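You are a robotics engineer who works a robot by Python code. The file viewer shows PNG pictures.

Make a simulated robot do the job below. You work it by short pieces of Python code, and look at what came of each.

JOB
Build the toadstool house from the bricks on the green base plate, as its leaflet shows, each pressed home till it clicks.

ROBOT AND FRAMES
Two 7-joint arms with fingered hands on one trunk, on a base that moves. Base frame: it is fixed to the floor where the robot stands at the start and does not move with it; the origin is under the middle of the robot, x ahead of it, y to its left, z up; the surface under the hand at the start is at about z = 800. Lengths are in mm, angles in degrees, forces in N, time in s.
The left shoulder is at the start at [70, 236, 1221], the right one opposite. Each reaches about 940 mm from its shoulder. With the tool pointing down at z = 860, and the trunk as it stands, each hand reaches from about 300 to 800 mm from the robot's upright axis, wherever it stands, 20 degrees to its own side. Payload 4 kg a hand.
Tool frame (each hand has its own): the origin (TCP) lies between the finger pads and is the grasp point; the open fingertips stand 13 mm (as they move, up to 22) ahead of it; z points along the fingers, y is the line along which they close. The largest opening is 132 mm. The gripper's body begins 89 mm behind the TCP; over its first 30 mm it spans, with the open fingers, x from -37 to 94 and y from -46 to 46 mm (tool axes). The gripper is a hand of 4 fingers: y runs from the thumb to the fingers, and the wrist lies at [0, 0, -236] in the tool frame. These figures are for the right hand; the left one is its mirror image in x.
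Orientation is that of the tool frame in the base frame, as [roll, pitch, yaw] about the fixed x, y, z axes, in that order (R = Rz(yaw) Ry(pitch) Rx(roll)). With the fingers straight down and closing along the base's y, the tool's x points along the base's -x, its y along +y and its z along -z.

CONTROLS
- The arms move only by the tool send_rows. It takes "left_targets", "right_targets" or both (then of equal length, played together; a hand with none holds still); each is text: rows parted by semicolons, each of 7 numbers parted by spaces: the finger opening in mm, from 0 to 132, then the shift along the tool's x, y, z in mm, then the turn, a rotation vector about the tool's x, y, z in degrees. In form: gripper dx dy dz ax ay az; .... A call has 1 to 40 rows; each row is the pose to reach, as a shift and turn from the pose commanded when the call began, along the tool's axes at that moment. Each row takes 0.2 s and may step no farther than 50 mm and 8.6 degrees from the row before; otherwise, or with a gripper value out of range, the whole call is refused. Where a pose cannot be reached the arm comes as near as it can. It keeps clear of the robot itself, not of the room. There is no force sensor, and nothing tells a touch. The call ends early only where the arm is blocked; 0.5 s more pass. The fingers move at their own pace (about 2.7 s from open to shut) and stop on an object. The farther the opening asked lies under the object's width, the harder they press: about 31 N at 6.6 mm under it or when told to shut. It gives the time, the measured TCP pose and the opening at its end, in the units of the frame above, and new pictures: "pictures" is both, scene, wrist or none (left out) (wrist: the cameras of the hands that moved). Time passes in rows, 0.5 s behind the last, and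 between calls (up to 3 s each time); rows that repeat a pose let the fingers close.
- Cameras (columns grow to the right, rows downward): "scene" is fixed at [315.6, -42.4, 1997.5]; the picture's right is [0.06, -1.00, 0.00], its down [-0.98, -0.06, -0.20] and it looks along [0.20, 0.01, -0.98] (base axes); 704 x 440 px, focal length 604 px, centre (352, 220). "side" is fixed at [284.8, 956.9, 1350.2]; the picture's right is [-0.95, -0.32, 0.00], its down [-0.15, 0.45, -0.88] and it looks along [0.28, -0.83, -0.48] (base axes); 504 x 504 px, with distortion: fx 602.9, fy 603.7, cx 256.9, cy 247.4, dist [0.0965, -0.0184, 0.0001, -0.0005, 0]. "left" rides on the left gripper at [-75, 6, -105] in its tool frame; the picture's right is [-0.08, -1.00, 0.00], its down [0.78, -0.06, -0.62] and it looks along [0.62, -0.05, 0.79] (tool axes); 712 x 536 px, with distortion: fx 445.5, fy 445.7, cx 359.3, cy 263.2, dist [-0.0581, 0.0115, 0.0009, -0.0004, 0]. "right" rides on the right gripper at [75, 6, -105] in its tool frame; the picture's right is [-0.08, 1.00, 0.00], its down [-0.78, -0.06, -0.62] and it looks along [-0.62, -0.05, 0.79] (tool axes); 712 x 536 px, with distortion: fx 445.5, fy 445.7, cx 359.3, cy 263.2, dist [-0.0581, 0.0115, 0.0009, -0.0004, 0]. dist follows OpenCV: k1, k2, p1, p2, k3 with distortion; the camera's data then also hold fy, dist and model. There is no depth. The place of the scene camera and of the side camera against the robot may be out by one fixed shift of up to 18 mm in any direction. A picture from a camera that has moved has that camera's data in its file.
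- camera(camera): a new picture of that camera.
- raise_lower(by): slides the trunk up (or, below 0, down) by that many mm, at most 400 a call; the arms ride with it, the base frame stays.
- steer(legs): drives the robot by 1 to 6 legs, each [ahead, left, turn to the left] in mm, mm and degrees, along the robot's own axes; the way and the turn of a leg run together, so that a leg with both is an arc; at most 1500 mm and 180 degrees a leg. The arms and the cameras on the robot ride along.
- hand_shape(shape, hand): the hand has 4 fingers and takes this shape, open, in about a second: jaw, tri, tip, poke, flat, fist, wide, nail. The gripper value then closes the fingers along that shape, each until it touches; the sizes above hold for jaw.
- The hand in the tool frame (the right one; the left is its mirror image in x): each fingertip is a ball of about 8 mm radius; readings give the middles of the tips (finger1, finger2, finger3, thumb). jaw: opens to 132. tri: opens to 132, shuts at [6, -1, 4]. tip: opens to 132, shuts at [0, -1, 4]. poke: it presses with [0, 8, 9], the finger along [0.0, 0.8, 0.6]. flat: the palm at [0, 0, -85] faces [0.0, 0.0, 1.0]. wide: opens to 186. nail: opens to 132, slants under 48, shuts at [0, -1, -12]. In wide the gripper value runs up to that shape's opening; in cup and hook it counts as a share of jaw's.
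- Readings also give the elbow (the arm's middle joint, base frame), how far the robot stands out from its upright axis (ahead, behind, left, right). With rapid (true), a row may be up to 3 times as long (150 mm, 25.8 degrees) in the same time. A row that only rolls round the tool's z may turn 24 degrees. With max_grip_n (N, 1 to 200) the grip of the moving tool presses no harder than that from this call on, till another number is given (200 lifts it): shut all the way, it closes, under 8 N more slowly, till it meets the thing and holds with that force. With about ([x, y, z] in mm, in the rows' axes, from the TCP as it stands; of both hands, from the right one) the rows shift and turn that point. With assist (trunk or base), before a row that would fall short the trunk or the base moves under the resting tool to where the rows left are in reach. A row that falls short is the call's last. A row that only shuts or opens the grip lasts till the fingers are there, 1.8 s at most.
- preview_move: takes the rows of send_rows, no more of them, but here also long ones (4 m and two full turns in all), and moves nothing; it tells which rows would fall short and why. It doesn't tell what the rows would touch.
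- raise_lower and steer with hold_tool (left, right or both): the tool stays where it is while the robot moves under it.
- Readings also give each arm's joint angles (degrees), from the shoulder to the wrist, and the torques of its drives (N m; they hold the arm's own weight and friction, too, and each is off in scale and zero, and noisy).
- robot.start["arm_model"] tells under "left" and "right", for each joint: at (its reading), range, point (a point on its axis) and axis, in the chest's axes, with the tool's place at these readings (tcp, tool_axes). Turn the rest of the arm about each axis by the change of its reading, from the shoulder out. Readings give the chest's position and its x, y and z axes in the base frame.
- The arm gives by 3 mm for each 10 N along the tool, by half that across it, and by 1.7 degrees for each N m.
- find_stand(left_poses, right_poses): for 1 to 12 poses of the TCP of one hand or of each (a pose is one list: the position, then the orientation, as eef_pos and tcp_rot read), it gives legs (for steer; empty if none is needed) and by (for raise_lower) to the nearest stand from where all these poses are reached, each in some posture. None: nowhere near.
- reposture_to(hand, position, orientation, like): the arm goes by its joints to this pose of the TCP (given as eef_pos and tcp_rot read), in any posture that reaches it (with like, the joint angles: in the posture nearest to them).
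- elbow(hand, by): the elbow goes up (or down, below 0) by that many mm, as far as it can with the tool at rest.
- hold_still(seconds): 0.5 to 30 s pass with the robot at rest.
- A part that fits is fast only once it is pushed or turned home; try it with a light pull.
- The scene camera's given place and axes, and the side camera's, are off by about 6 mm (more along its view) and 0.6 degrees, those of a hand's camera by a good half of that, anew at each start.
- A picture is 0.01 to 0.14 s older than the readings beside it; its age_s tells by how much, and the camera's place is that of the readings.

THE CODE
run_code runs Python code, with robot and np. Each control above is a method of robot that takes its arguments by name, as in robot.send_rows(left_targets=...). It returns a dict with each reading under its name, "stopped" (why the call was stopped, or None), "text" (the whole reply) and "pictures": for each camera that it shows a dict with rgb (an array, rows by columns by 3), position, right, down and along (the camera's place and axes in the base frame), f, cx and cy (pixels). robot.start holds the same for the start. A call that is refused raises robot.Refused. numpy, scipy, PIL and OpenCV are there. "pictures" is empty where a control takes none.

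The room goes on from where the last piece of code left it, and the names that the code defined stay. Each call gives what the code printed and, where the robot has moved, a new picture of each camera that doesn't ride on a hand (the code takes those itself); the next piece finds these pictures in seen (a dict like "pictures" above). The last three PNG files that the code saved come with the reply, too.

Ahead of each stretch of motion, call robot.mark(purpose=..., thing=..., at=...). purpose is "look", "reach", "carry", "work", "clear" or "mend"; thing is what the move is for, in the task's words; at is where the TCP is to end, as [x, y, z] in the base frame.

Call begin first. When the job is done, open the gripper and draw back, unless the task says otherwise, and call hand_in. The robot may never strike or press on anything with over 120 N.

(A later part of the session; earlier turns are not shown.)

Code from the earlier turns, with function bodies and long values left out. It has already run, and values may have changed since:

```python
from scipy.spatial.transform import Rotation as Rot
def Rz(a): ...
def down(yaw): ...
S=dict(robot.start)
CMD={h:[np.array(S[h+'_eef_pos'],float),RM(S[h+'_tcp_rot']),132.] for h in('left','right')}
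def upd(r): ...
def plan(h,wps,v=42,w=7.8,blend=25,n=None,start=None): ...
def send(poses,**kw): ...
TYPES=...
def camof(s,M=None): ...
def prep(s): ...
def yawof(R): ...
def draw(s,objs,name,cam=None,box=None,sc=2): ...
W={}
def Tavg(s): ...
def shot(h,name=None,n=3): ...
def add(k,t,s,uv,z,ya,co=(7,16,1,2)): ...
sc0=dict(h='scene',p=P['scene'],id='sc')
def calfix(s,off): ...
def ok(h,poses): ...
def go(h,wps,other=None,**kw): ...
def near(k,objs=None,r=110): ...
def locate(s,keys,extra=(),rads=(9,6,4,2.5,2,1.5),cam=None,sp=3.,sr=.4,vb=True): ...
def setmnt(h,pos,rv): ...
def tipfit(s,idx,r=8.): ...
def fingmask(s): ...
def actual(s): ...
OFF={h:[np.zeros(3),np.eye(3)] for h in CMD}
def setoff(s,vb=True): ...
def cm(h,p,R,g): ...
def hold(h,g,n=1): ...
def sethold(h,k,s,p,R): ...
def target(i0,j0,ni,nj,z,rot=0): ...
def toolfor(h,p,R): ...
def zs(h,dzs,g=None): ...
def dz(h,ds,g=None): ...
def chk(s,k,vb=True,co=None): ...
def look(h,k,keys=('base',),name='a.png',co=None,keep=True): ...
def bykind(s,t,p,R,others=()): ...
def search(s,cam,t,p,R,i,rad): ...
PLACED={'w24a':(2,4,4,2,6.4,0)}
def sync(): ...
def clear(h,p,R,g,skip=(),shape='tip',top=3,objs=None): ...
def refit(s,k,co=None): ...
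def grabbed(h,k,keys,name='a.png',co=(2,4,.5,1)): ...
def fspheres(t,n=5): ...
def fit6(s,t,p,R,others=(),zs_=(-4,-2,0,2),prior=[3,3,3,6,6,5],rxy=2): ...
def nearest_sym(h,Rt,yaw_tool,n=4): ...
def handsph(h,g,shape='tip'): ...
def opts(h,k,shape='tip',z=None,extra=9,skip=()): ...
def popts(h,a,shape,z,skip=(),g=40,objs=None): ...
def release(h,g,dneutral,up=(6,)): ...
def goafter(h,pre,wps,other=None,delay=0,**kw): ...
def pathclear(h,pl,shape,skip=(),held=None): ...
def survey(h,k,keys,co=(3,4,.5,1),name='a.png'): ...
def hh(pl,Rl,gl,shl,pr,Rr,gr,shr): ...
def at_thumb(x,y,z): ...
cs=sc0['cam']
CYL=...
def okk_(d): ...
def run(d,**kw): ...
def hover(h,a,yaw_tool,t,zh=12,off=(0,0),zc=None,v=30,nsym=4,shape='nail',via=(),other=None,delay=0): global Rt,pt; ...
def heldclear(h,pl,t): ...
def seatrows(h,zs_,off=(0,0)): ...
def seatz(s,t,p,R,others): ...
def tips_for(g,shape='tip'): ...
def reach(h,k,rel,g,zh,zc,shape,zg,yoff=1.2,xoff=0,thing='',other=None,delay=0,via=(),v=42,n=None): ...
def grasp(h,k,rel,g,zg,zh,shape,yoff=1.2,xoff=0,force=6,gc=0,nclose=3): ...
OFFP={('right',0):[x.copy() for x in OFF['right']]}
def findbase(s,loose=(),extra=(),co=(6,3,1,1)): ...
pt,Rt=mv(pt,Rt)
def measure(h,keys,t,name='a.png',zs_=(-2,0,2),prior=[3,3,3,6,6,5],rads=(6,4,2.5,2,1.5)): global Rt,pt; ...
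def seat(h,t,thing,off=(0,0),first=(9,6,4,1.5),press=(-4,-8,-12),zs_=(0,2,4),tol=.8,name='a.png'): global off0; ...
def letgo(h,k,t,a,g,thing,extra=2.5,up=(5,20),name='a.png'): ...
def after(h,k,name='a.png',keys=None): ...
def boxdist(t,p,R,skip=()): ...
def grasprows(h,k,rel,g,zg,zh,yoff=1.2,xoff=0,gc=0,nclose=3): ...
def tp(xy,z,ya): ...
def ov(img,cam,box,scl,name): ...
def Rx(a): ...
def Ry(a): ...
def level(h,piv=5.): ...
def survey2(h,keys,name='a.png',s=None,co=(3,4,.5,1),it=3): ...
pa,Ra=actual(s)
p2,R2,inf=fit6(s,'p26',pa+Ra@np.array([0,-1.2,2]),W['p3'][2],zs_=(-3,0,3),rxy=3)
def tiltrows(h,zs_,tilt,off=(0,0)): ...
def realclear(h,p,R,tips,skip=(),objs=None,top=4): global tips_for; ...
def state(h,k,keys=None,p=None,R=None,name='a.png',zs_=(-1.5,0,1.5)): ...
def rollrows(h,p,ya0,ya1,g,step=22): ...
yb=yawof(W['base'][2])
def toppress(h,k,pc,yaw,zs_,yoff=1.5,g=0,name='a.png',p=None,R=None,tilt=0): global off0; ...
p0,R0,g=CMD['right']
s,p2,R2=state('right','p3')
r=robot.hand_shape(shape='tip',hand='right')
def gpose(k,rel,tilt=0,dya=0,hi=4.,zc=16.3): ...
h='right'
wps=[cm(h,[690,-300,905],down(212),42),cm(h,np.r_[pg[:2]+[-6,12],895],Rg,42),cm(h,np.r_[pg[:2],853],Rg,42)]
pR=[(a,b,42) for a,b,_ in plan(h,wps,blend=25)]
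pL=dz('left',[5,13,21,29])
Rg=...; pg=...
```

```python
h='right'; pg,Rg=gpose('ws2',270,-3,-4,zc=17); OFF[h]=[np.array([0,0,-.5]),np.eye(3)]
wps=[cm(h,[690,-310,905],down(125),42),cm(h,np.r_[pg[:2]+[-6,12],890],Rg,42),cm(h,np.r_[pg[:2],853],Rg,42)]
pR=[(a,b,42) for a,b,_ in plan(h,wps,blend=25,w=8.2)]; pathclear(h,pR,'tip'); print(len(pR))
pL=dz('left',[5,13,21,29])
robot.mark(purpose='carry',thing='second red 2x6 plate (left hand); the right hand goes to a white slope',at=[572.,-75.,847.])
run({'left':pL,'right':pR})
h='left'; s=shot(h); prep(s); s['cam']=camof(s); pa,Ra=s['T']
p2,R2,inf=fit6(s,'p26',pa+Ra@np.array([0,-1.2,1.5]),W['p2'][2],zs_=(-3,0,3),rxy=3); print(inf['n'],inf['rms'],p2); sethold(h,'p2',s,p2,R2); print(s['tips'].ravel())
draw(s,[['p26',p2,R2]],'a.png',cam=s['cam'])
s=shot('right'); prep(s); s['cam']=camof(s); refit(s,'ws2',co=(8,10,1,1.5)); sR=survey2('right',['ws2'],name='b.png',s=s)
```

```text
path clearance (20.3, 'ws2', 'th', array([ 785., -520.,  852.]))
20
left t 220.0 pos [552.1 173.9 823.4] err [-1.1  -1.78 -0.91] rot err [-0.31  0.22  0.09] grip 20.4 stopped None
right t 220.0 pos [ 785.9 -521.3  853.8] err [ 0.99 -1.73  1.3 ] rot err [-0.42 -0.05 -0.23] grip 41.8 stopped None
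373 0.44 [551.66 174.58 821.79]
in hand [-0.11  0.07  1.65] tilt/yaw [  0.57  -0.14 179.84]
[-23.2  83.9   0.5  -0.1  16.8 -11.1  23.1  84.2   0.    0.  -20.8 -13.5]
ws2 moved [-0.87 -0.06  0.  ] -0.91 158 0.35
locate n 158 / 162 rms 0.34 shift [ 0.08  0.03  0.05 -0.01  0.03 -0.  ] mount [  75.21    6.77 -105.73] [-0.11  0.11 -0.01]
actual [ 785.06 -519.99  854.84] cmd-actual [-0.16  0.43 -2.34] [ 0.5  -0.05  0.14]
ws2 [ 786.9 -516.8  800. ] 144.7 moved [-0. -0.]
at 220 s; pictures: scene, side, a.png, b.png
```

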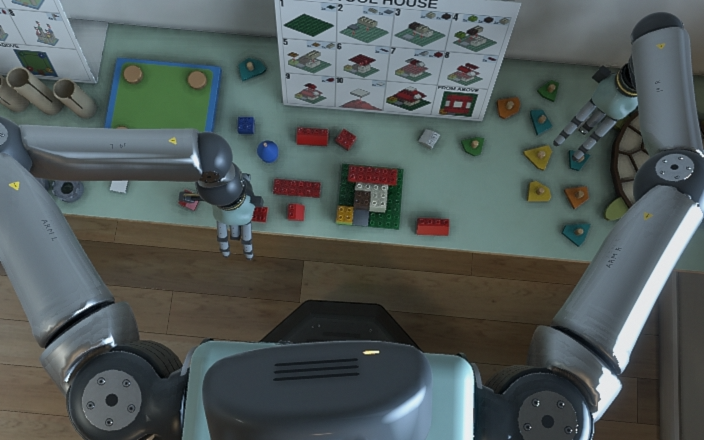

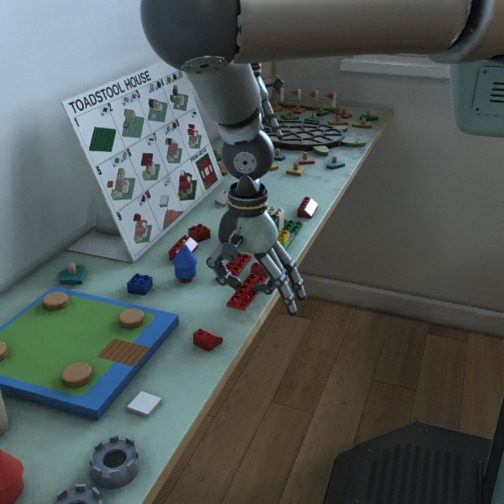

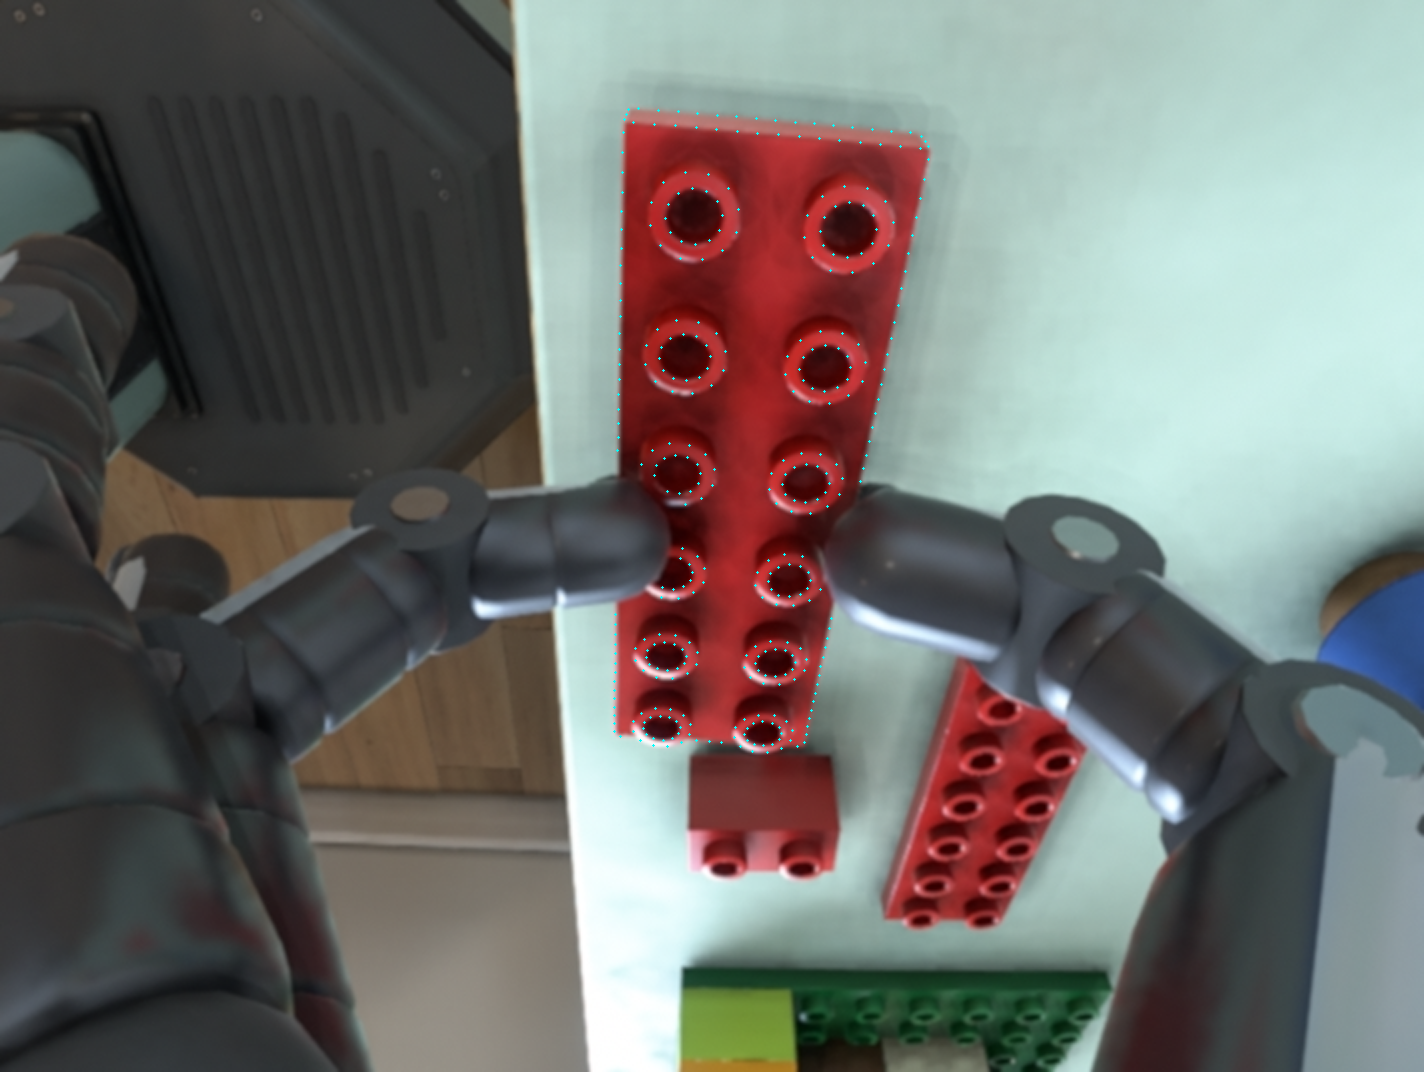

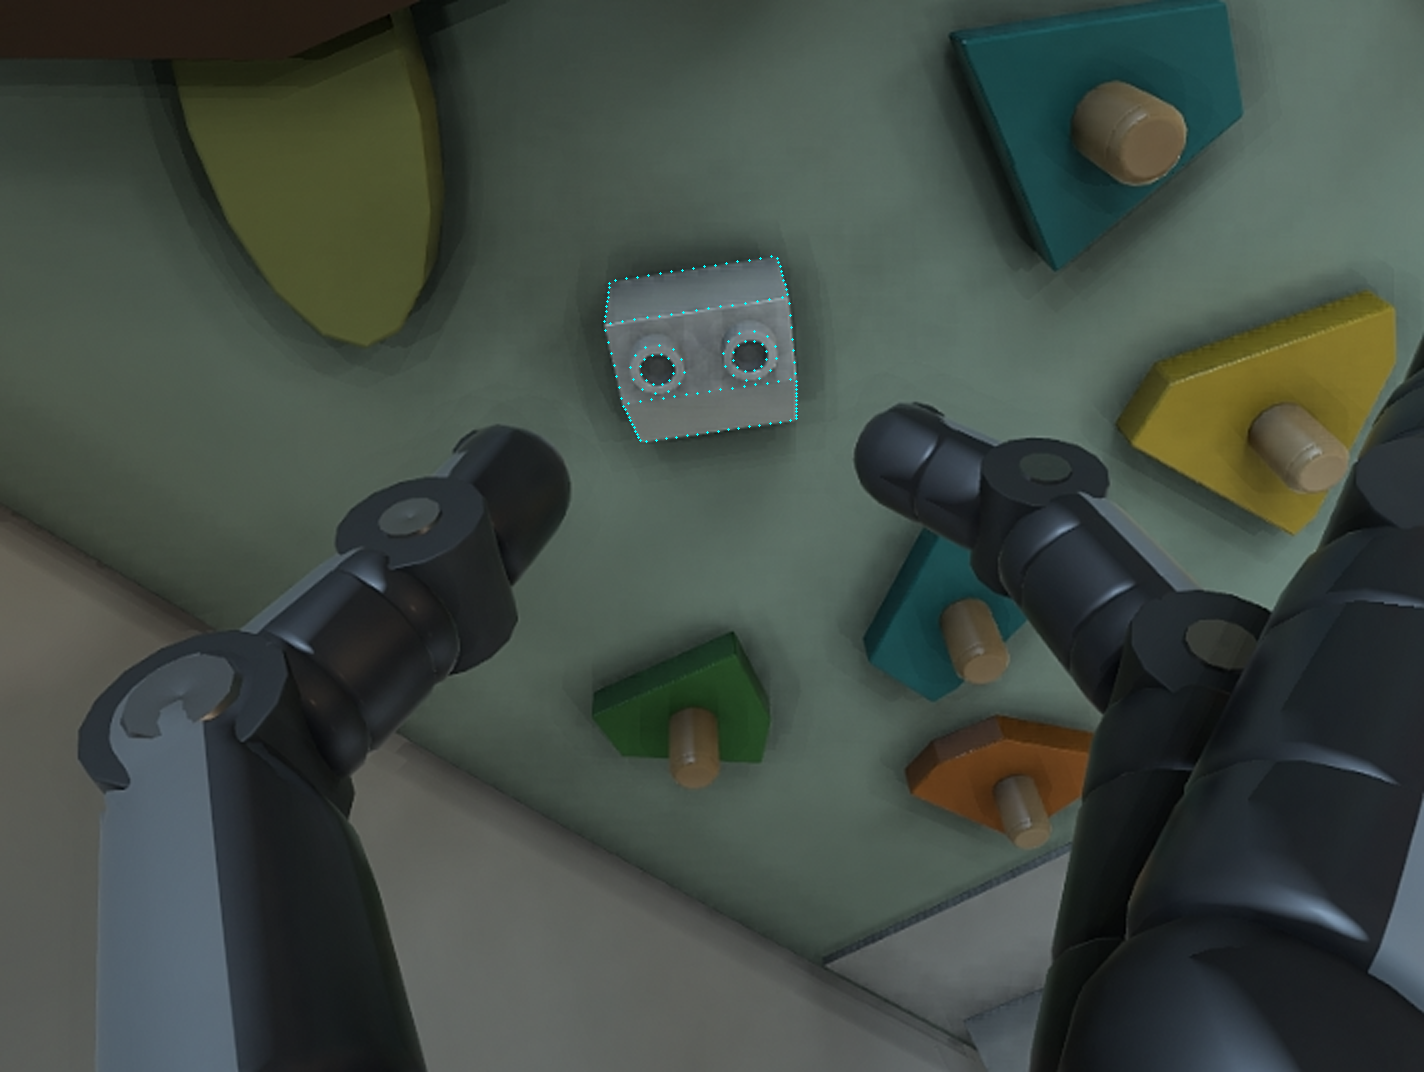

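```python
h='left'; W.pop('p2'); OFF[h]=[np.array([2.5,0,-1.3]),OFFP[('left',90)][1].copy()]
pl=hover(h,(1,1,6,2,44.8),88,'p26',zh=14,zc=880,nsym=2,v=30)
robot.mark(purpose='carry',thing='second red 2x6 plate',at=[float(v) for v in toolfor(h,pt,Rt)[0]])
run({h:pl})
s,p2,R2=measure(h,None,'p26')
```

```text
hover [572.9  -75.34 860.45] [ 0.57  0.33 88.48]
path clearance (13.2, 'w24b', 'th', array([575., -75., 859.]))
held clearance (9.8, 'w24b', array([573., -75., 860.]))
left t 223.5 pos [573.4 -76.2 861.7] err [-2.   -0.86  2.55] rot err [-0.25  0.29 -0.19] grip 19.4 stopped None
base moved [ 0.4  -1.81  0.  ] -0.12 237 0.52
locate n 808 / 885 rms 0.55 shift [-0.48  0.36 -0.23 -0.13 -0.18  0.02] mount [-70.84   8.69 -99.66] [ 0.38 -0.33  0.08]
actual [573.76 -75.49 860.88] cmd-actual [ 1.64  0.15 -1.74] [ 0.34 -0.05  0.22]
fit 356 / 370 0.43
in hand [-0.08  1.48  0.74] tilt/yaw [  -0.04    0.09 -179.84]
REL target [-1.58 -0.99 15.35] rot [-0.6   0.01 -0.28] tips [-23.2  83.9   0.5  -0.3  15.  -11.8  23.1  84.2   0.   -0.3 -19.8 -12.7]
at 224 s; pictures: scene, side, a.png
```

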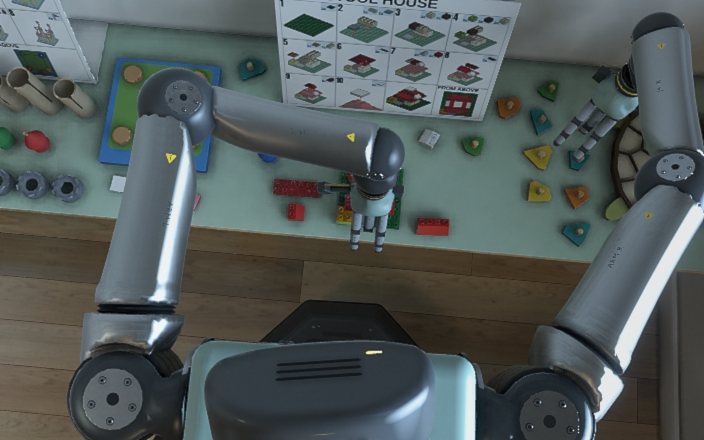

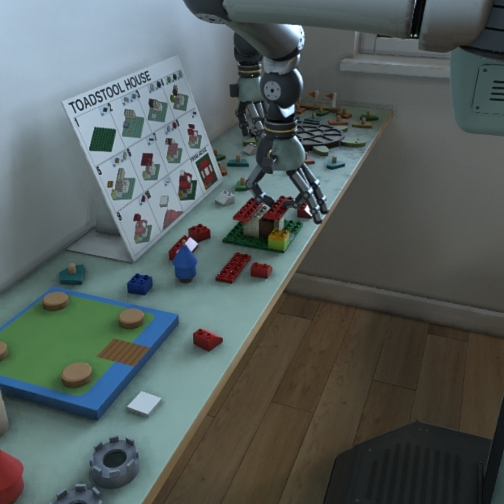

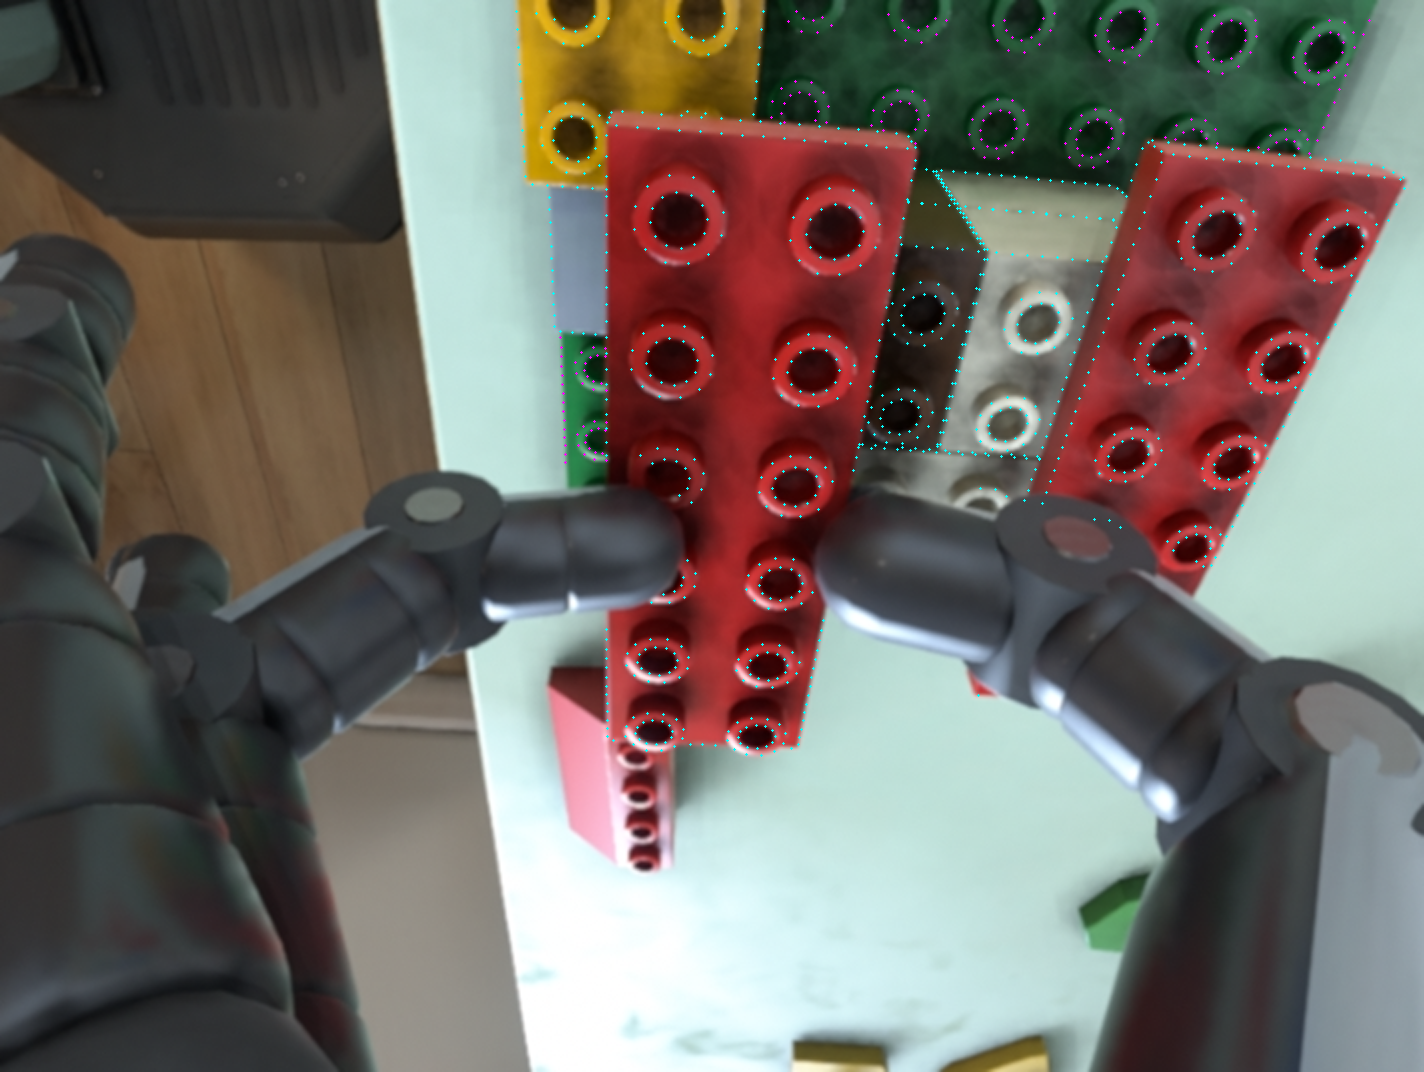

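```python
h='left'
robot.mark(purpose='work',thing='press the second red plate home',at=[float(v) for v in toolfor(h,pt,Rt)[0]])
off0=[x.copy() for x in OFF[h]]
run({h:tiltrows(h,(11,7.5,5,3.5),-.5)},max_grip_n=15)
s,p2,R2=measure(h,None,'p26',zs_=(-1.5,0,1.5)); print('force',round((off0[0][2]-OFF[h][0][2])/.3))
```

```text
left t 224.8 pos [575.  -76.  848.9] err [-1.34  0.94  1.6 ] rot err [-0.17 -0.31  0.13] grip 17.8 stopped None
locate n 754 / 849 rms 0.55 shift [-0.59 -0.58  0.48 -0.09 -0.01  0.03] mount [ -69.91    8.77 -100.38] [ 0.21 -0.37  0.07]
actual [574.68 -77.21 849.22] cmd-actual [ 1.66  0.27 -1.93] [ 0.26  0.25 -0.05]
fit 356 / 371 0.43
in hand [0.06 1.86 0.61] tilt/yaw [   0.27    0.52 -179.21]
REL target [ 0.26 -0.39  3.82] rot [0.1  0.53 0.91] tips [-22.7  94.1  -5.2  -0.3  15.  -11.8  22.4  93.4  -4.5  -0.6 -19.5 -13. ]
force 1
at 225 s; pictures: scene, side, a.png
```

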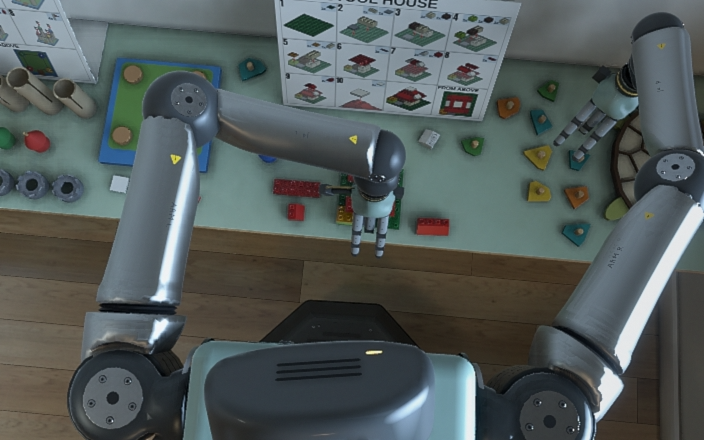

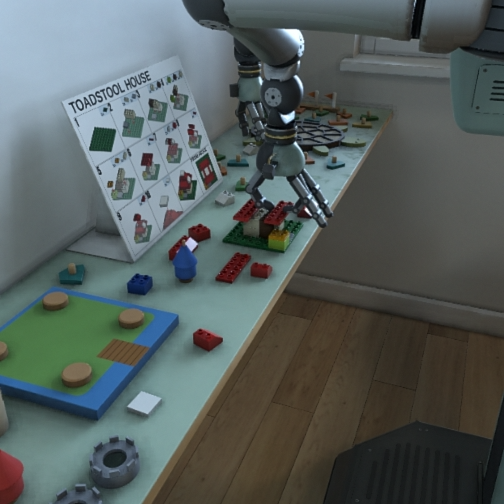

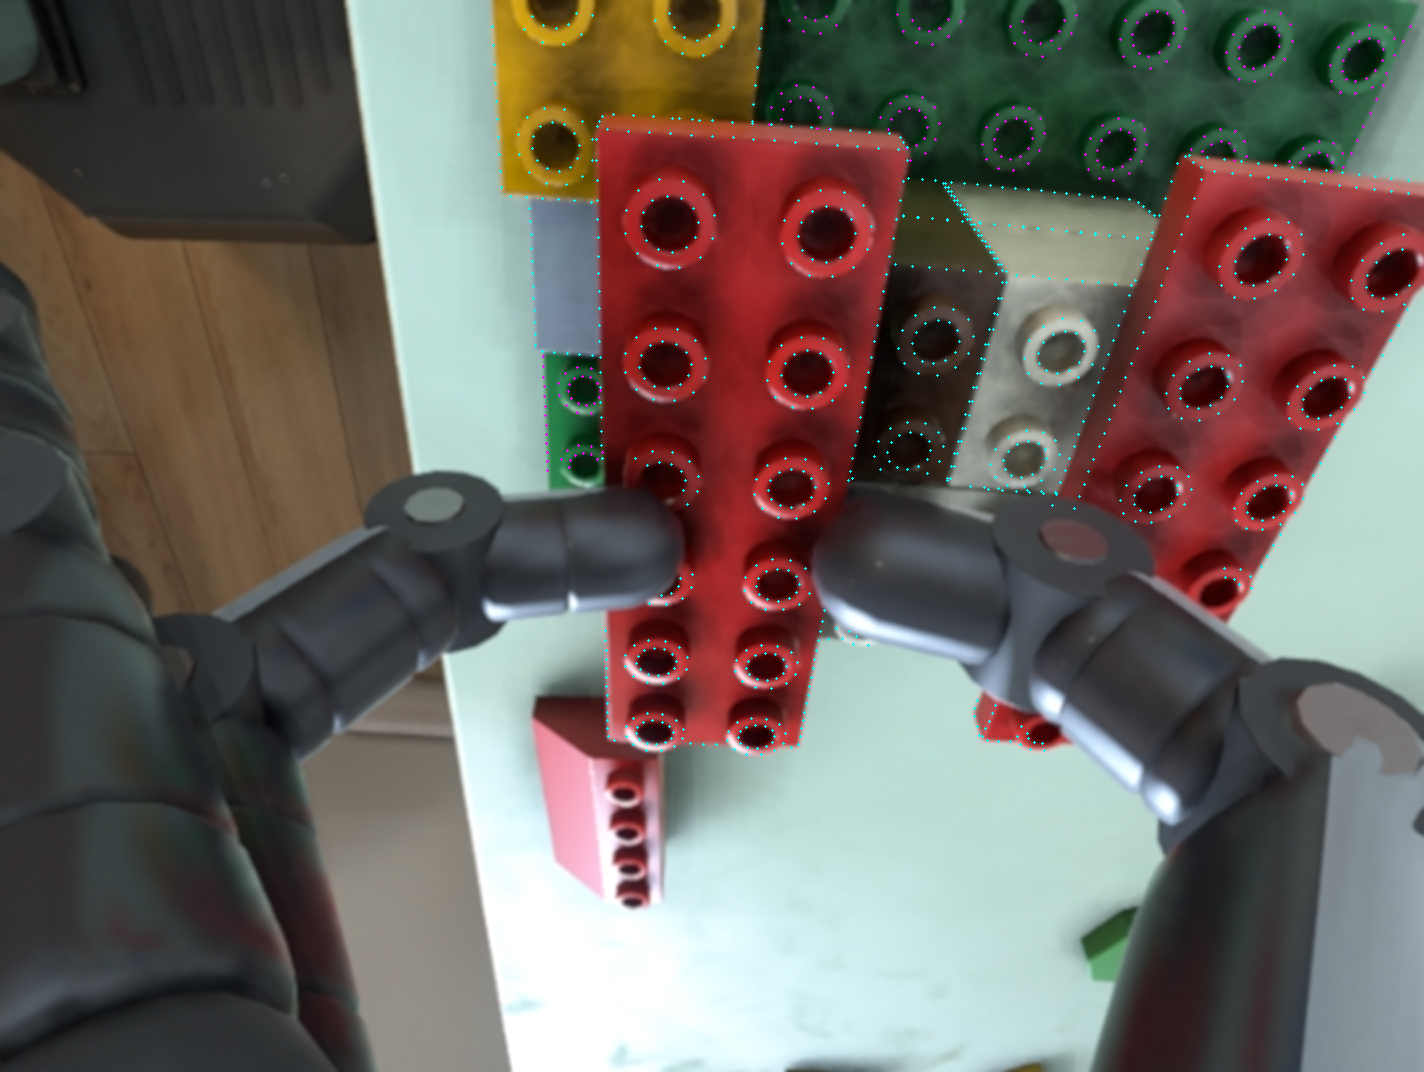

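```python
OFF[h][0][2]=-1.8; off0=[x.copy() for x in OFF[h]]
run({h:tiltrows(h,(3.6,2.4,1.2),-1.0)})
s,p2,R2=measure(h,None,'p26',zs_=(-1.5,0,1.5)); print('force',round((off0[0][2]-OFF[h][0][2])/.3))
```

```text
left t 225.7 pos [574.7 -76.4 848.4] err [-2.05  0.32  3.63] rot err [-0.11 -0.02  0.03] grip 18.8 stopped None
locate n 746 / 836 rms 0.56 shift [-0.51 -0.21 -0.14 -0.12 -0.07 -0.08] mount [-70.27   8.69 -99.74] [ 0.27 -0.34  0.19]
actual [575.16 -77.06 848.2 ] cmd-actual [ 1.6   0.35 -3.43] [0.22 0.06 0.1 ]
fit 355 / 367 0.44
in hand [0.11 2.04 0.24] tilt/yaw [   0.91    0.47 -179.07]
REL target [ 0.11 -0.11  3.22] rot [-0.55 -0.01 -0.02] tips [-22.7  92.8  -4.6   0.2  15.1 -13.4  22.4  93.4  -4.5  -0.2 -19.  -14. ]
force 5
at 226 s; pictures: scene, side, a.png
```

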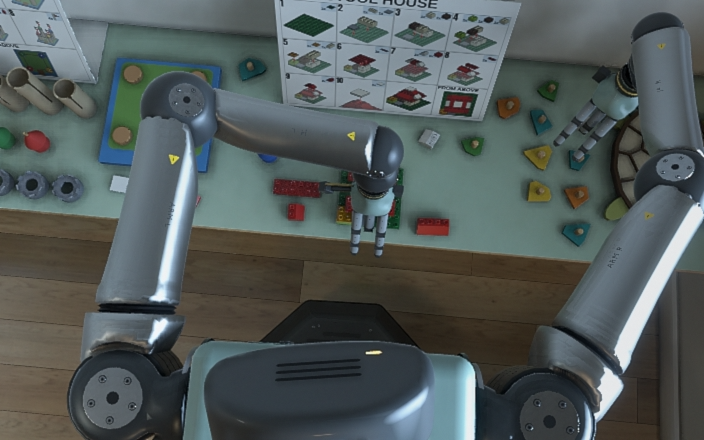

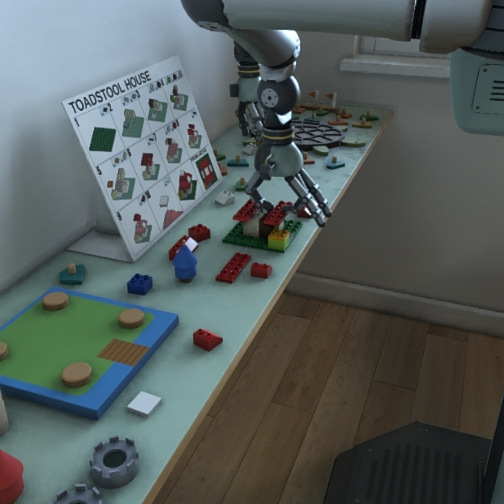

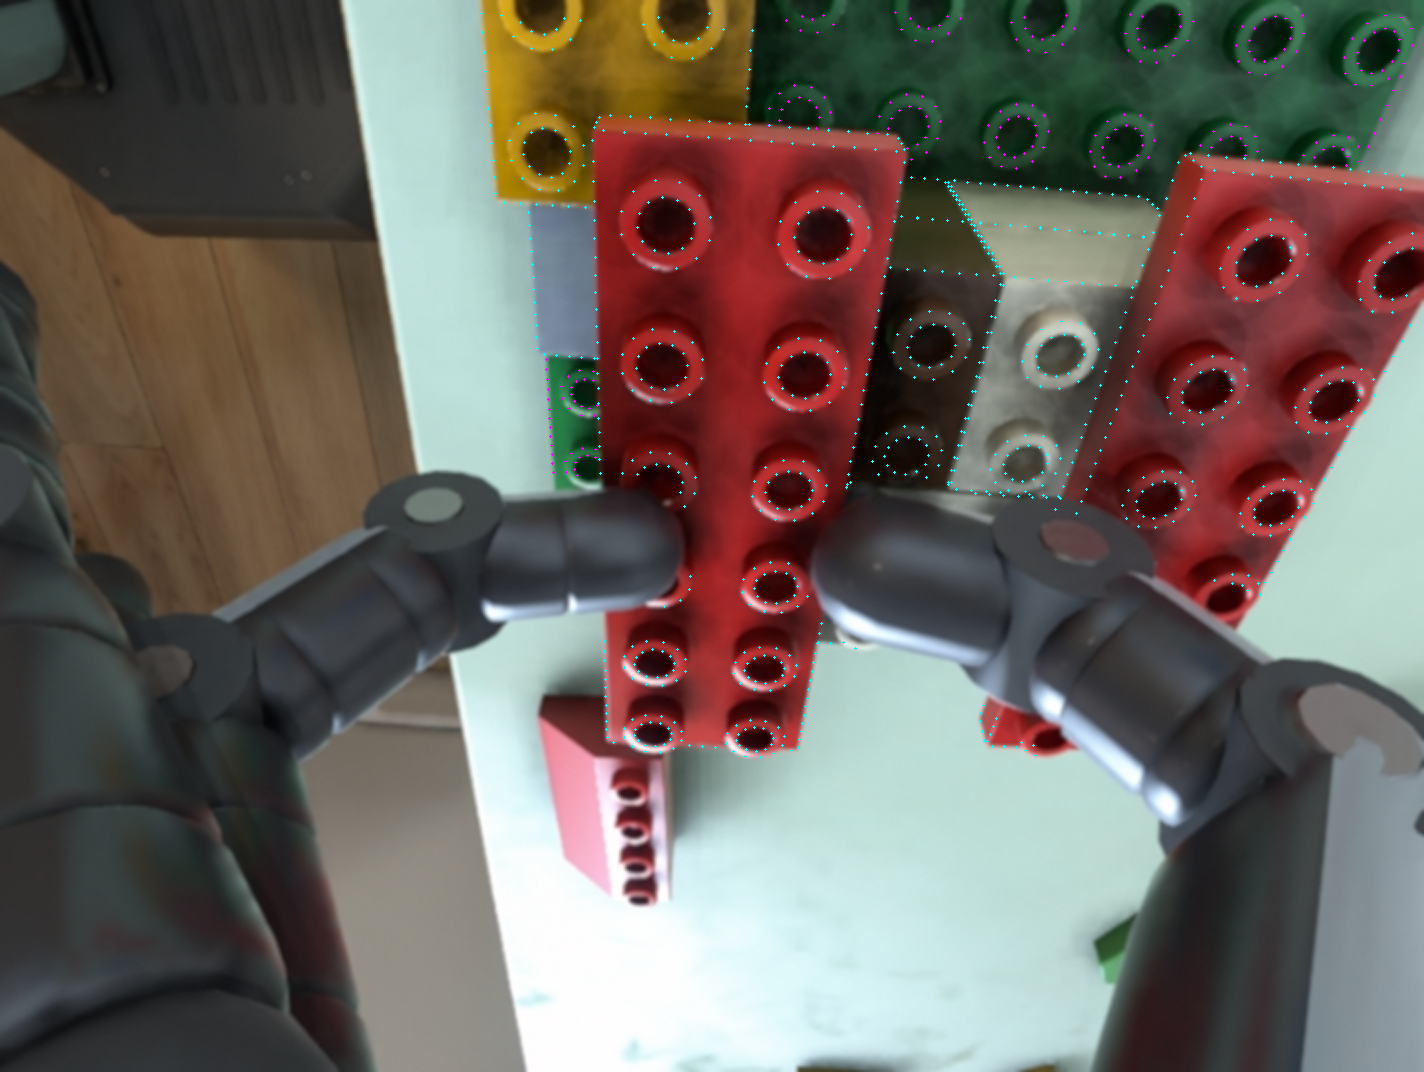

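```python
OFF[h]=[x.copy() for x in off0]
run({h:[tiltrows(h,(z,),tl)[0] for z,tl in((1,-1.4),(-1.5,-2.3),(-3.5,-3.0))]})
s,p2,R2=measure(h,None,'p26',zs_=(-1.5,0,1.5,3)); print('force',round((off0[0][2]-OFF[h][0][2])/.3))
```

```text
left t 226.7 pos [575.9 -76.5 844.2] err [-1.04  0.19  4.6 ] rot err [-0.12 -0.06 -0.06] grip 19.9 stopped None
locate n 669 / 783 rms 0.58 shift [-0.84 -0.44  0.96  0.06 -0.13 -0.12] mount [ -70.01    9.08 -100.8 ] [ 0.33 -0.53  0.21]
actual [575.7  -77.07 844.72] cmd-actual [ 1.24  0.38 -5.13] [0.06 0.24 0.21]
fit 354 / 363 0.44
in hand [ 0.17  2.69 -0.63] tilt/yaw [   2.84    0.84 -178.77]
REL target [ 0.14 -0.16  0.74] rot [-1.09  0.59  0.01] tips [-22.7  92.8  -4.6   0.2  15.1 -13.4  22.4  93.4  -4.5   0.2 -18.8 -15.3]
force 11
at 227 s; pictures: scene, side, a.png
```

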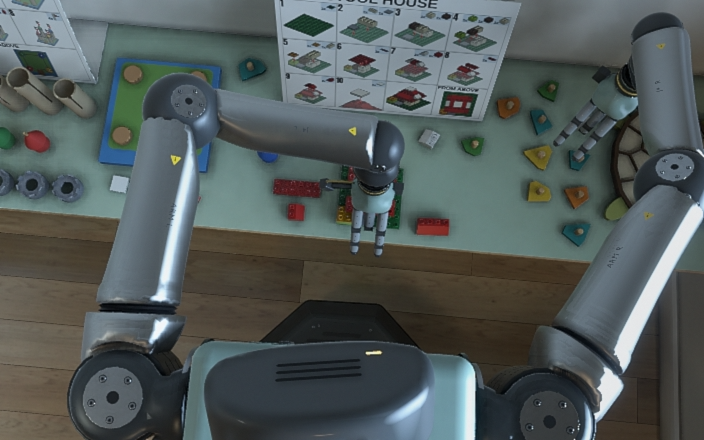

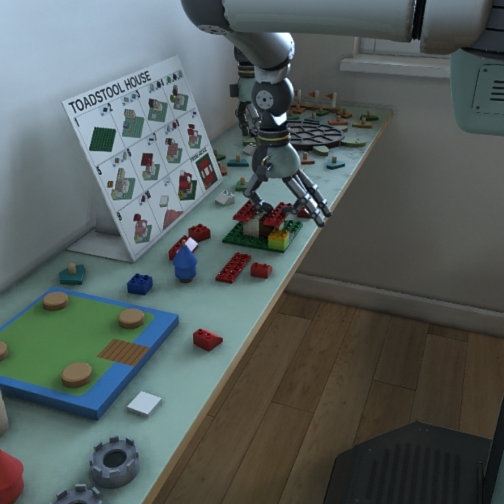

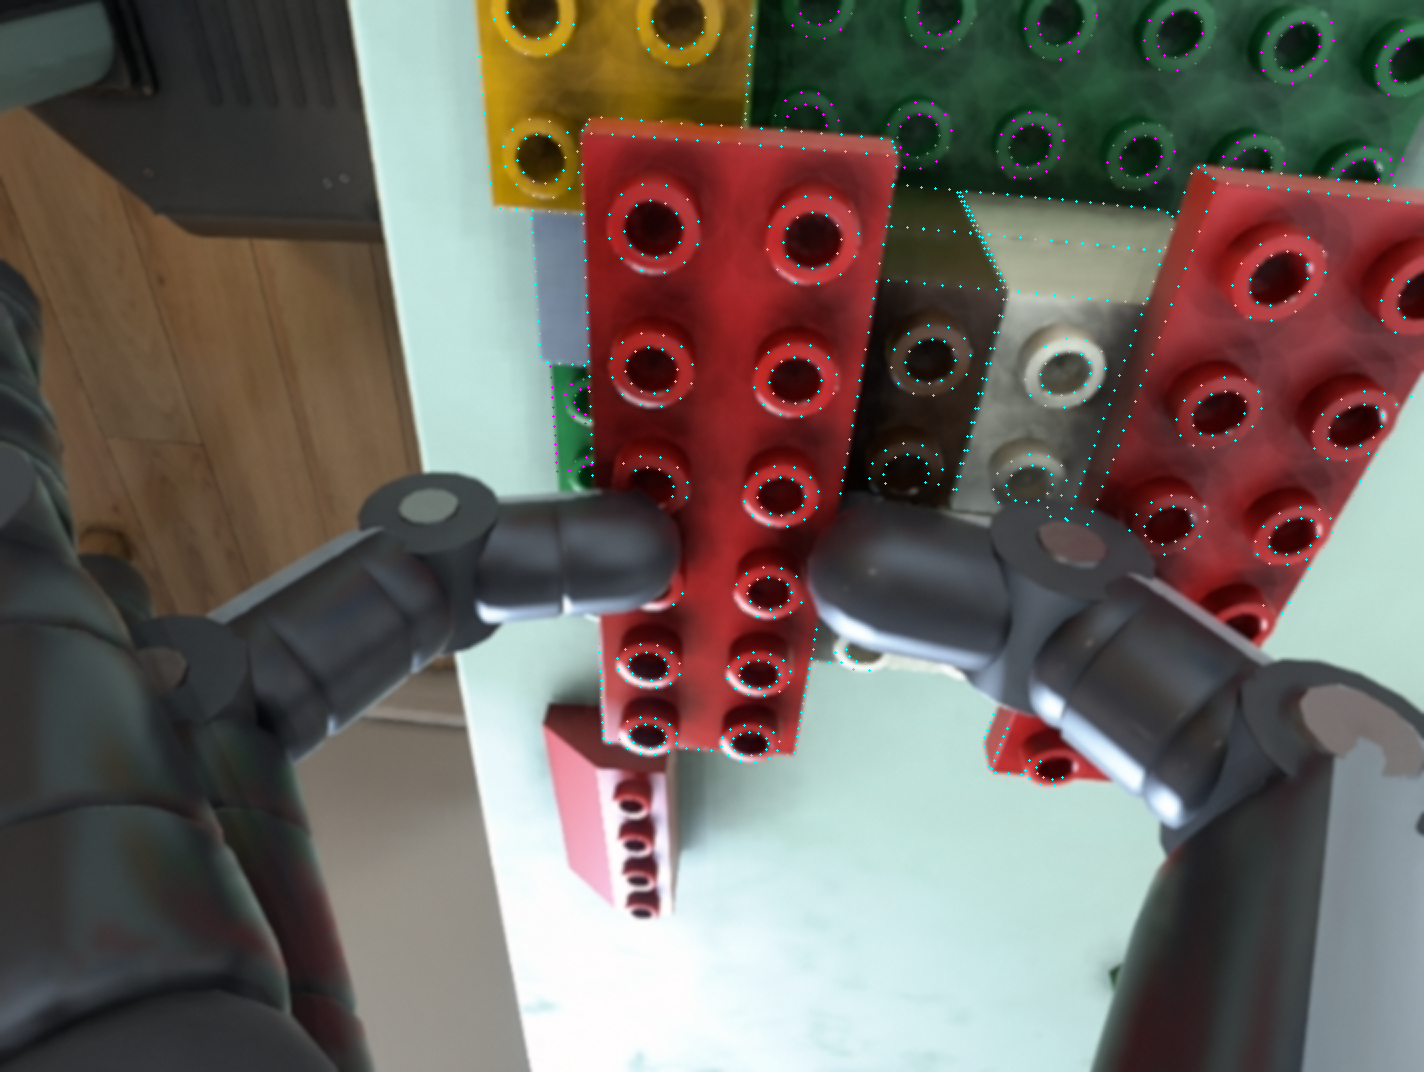

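```python
OFF[h]=[x.copy() for x in off0]
p0,R0,g=CMD[h]; Q=Rot.from_rotvec(W['base'][2][:,0]*-.6,degrees=True).as_matrix()
send({h:[(p0+[0,0,-2],R0,g),(p0+[0,0,-3.8],Q@R0,g)]})
s,p2,R2=measure(h,None,'p26',zs_=(-1.5,0,1.5)); print('force',round((off0[0][2]-OFF[h][0][2])/.3)); seatz(s,'p26',pt,Rt,[W[q] for q in PLACED])
```

```text
left t 227.3 pos [576.3 -76.1 843.1] err [-0.64  0.59  7.3 ] rot err [-0.24 -0.75 -0.06] grip 20.6 stopped None
locate n 680 / 788 rms 0.59 shift [-0.74 -0.04  0.45 -0.07 -0.1  -0.09] mount [ -70.42    8.97 -100.3 ] [ 0.31 -0.41  0.19]
actual [576.04 -77.12 843.72] cmd-actual [ 0.9   0.43 -7.92] [0.29 0.84 0.21]
fit 347 / 360 0.43
in hand [ 0.16  2.95 -1.06] tilt/yaw [   4.78    0.94 -178.71]
REL target [ 0.15 -0.04  0.18] rot [0.86 0.48 0.06] tips [-22.7  92.8  -4.6   0.2  15.1 -13.4  22.4  93.4  -4.5   0.6 -17.9 -16.5]
force 20
z: dz 0.41 tilt [0. 0.] rms 0.92 n 337 | zuv: dz 0.37 tilt [1.11 0.65] rms 0.47 n 347
at 227 s; pictures: scene, side, a.png
```

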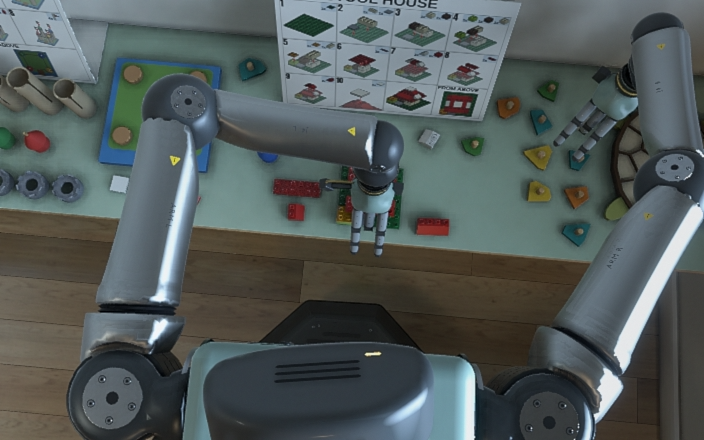

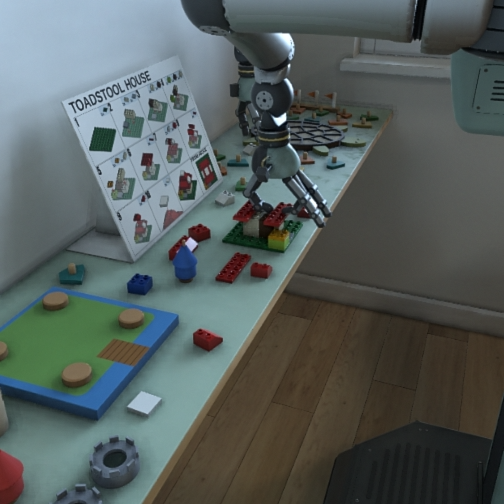

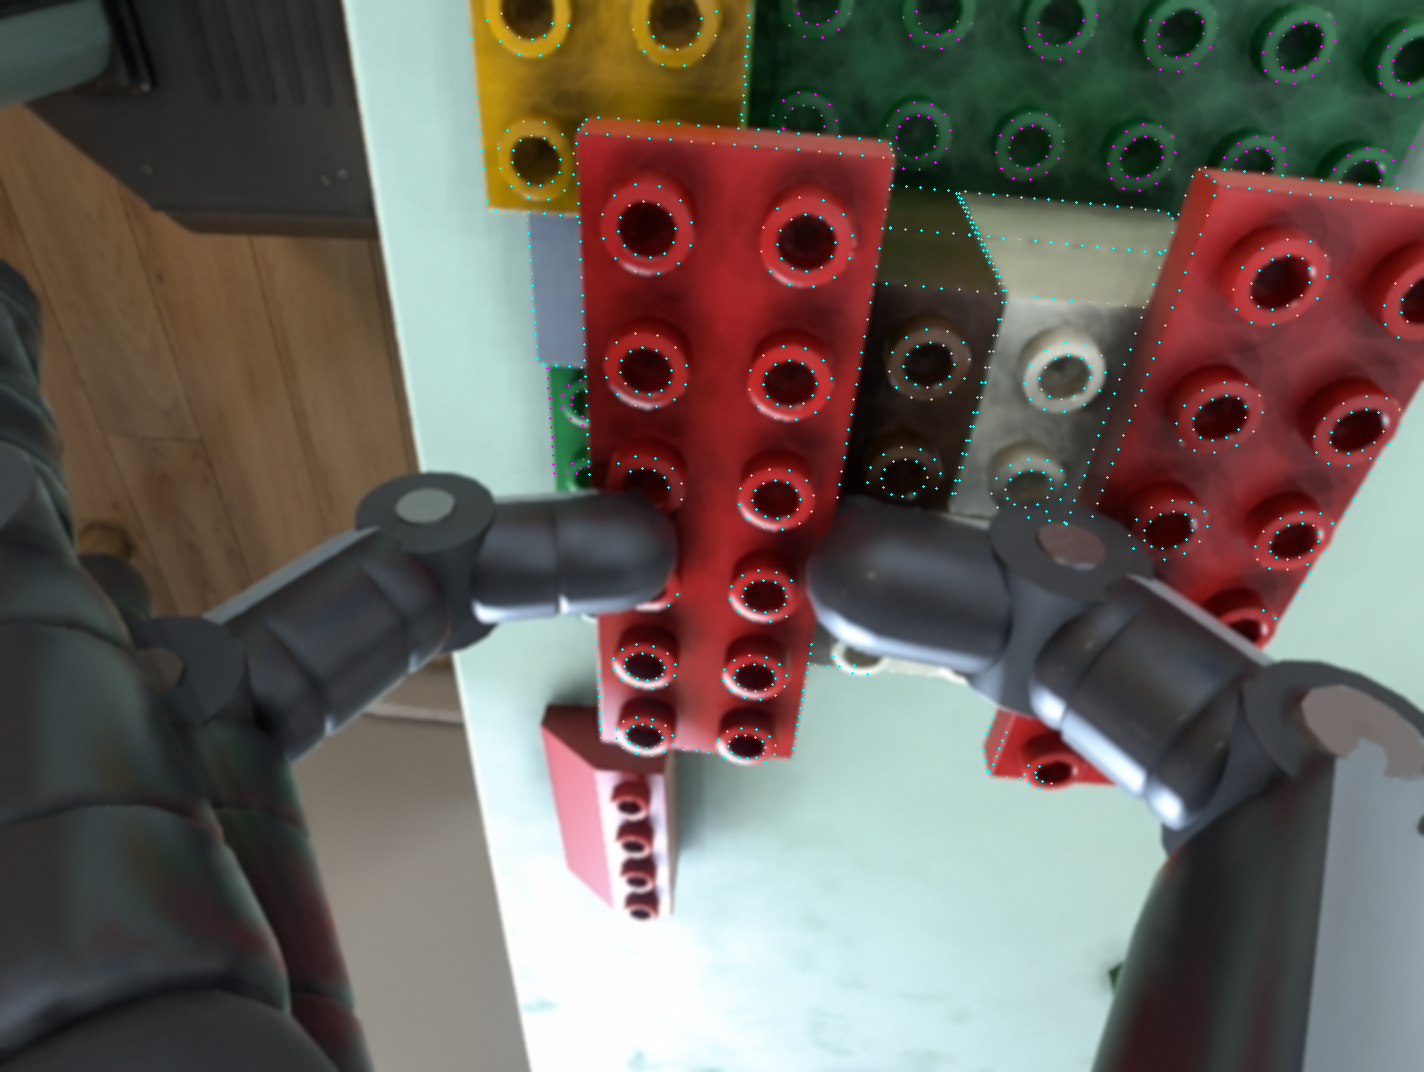

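```python
W['p2']=['p26',pt.copy(),Rt.copy()]; PLACED['p2']=(1,1,6,2,44.8,0); sync()
OFF[h]=[x.copy() for x in off0]; p0,R0,g=CMD[h]; B0=W['base'][1].copy()
robot.mark(purpose='clear',thing='second red 2x6 plate',at=[float(v) for v in pt+[0,0,15]])
send({h:[(p0+[0,0,4],R0,g),(p0+[0,0,6.6],R0,g),(p0+[0,0,6.6],R0,31),(p0+[0,0,6.6],R0,31)]})
s,p2,R2=state(h,'p2'); print('base shift',W['base'][1]-B0)
```

```text
left t 229.4 pos [574.2 -78.  846.1] err [-2.74 -1.31  3.7 ] rot err [-0.43 -0.54  0.04] grip 33.6 stopped None
base moved [ 3.59 -1.6   0.  ] 0.31 205 0.59
locate n 732 / 826 rms 0.57 shift [-0.3  -0.01  0.68  0.02 -0.01  0.16] mount [ -70.47    8.55 -100.55] [ 0.21 -0.46 -0.06]
actual [574.15 -78.23 847.2 ] cmd-actual [ 2.79  1.54 -4.8 ] [ 0.35  0.54 -0.12]
p2 n 407 0.42 REL [ 0.09 -0.19  0.45] rot [-1.13  0.34 -0.07] tips [-22.8 103.5 -12.5  -0.5  24.2 -11.6  22.9 100.7 -11.3  -0.2 -27.2 -13.5]
base shift [ 3.59 -1.6   0.  ]
at 229 s; pictures: scene, side, a.png
```

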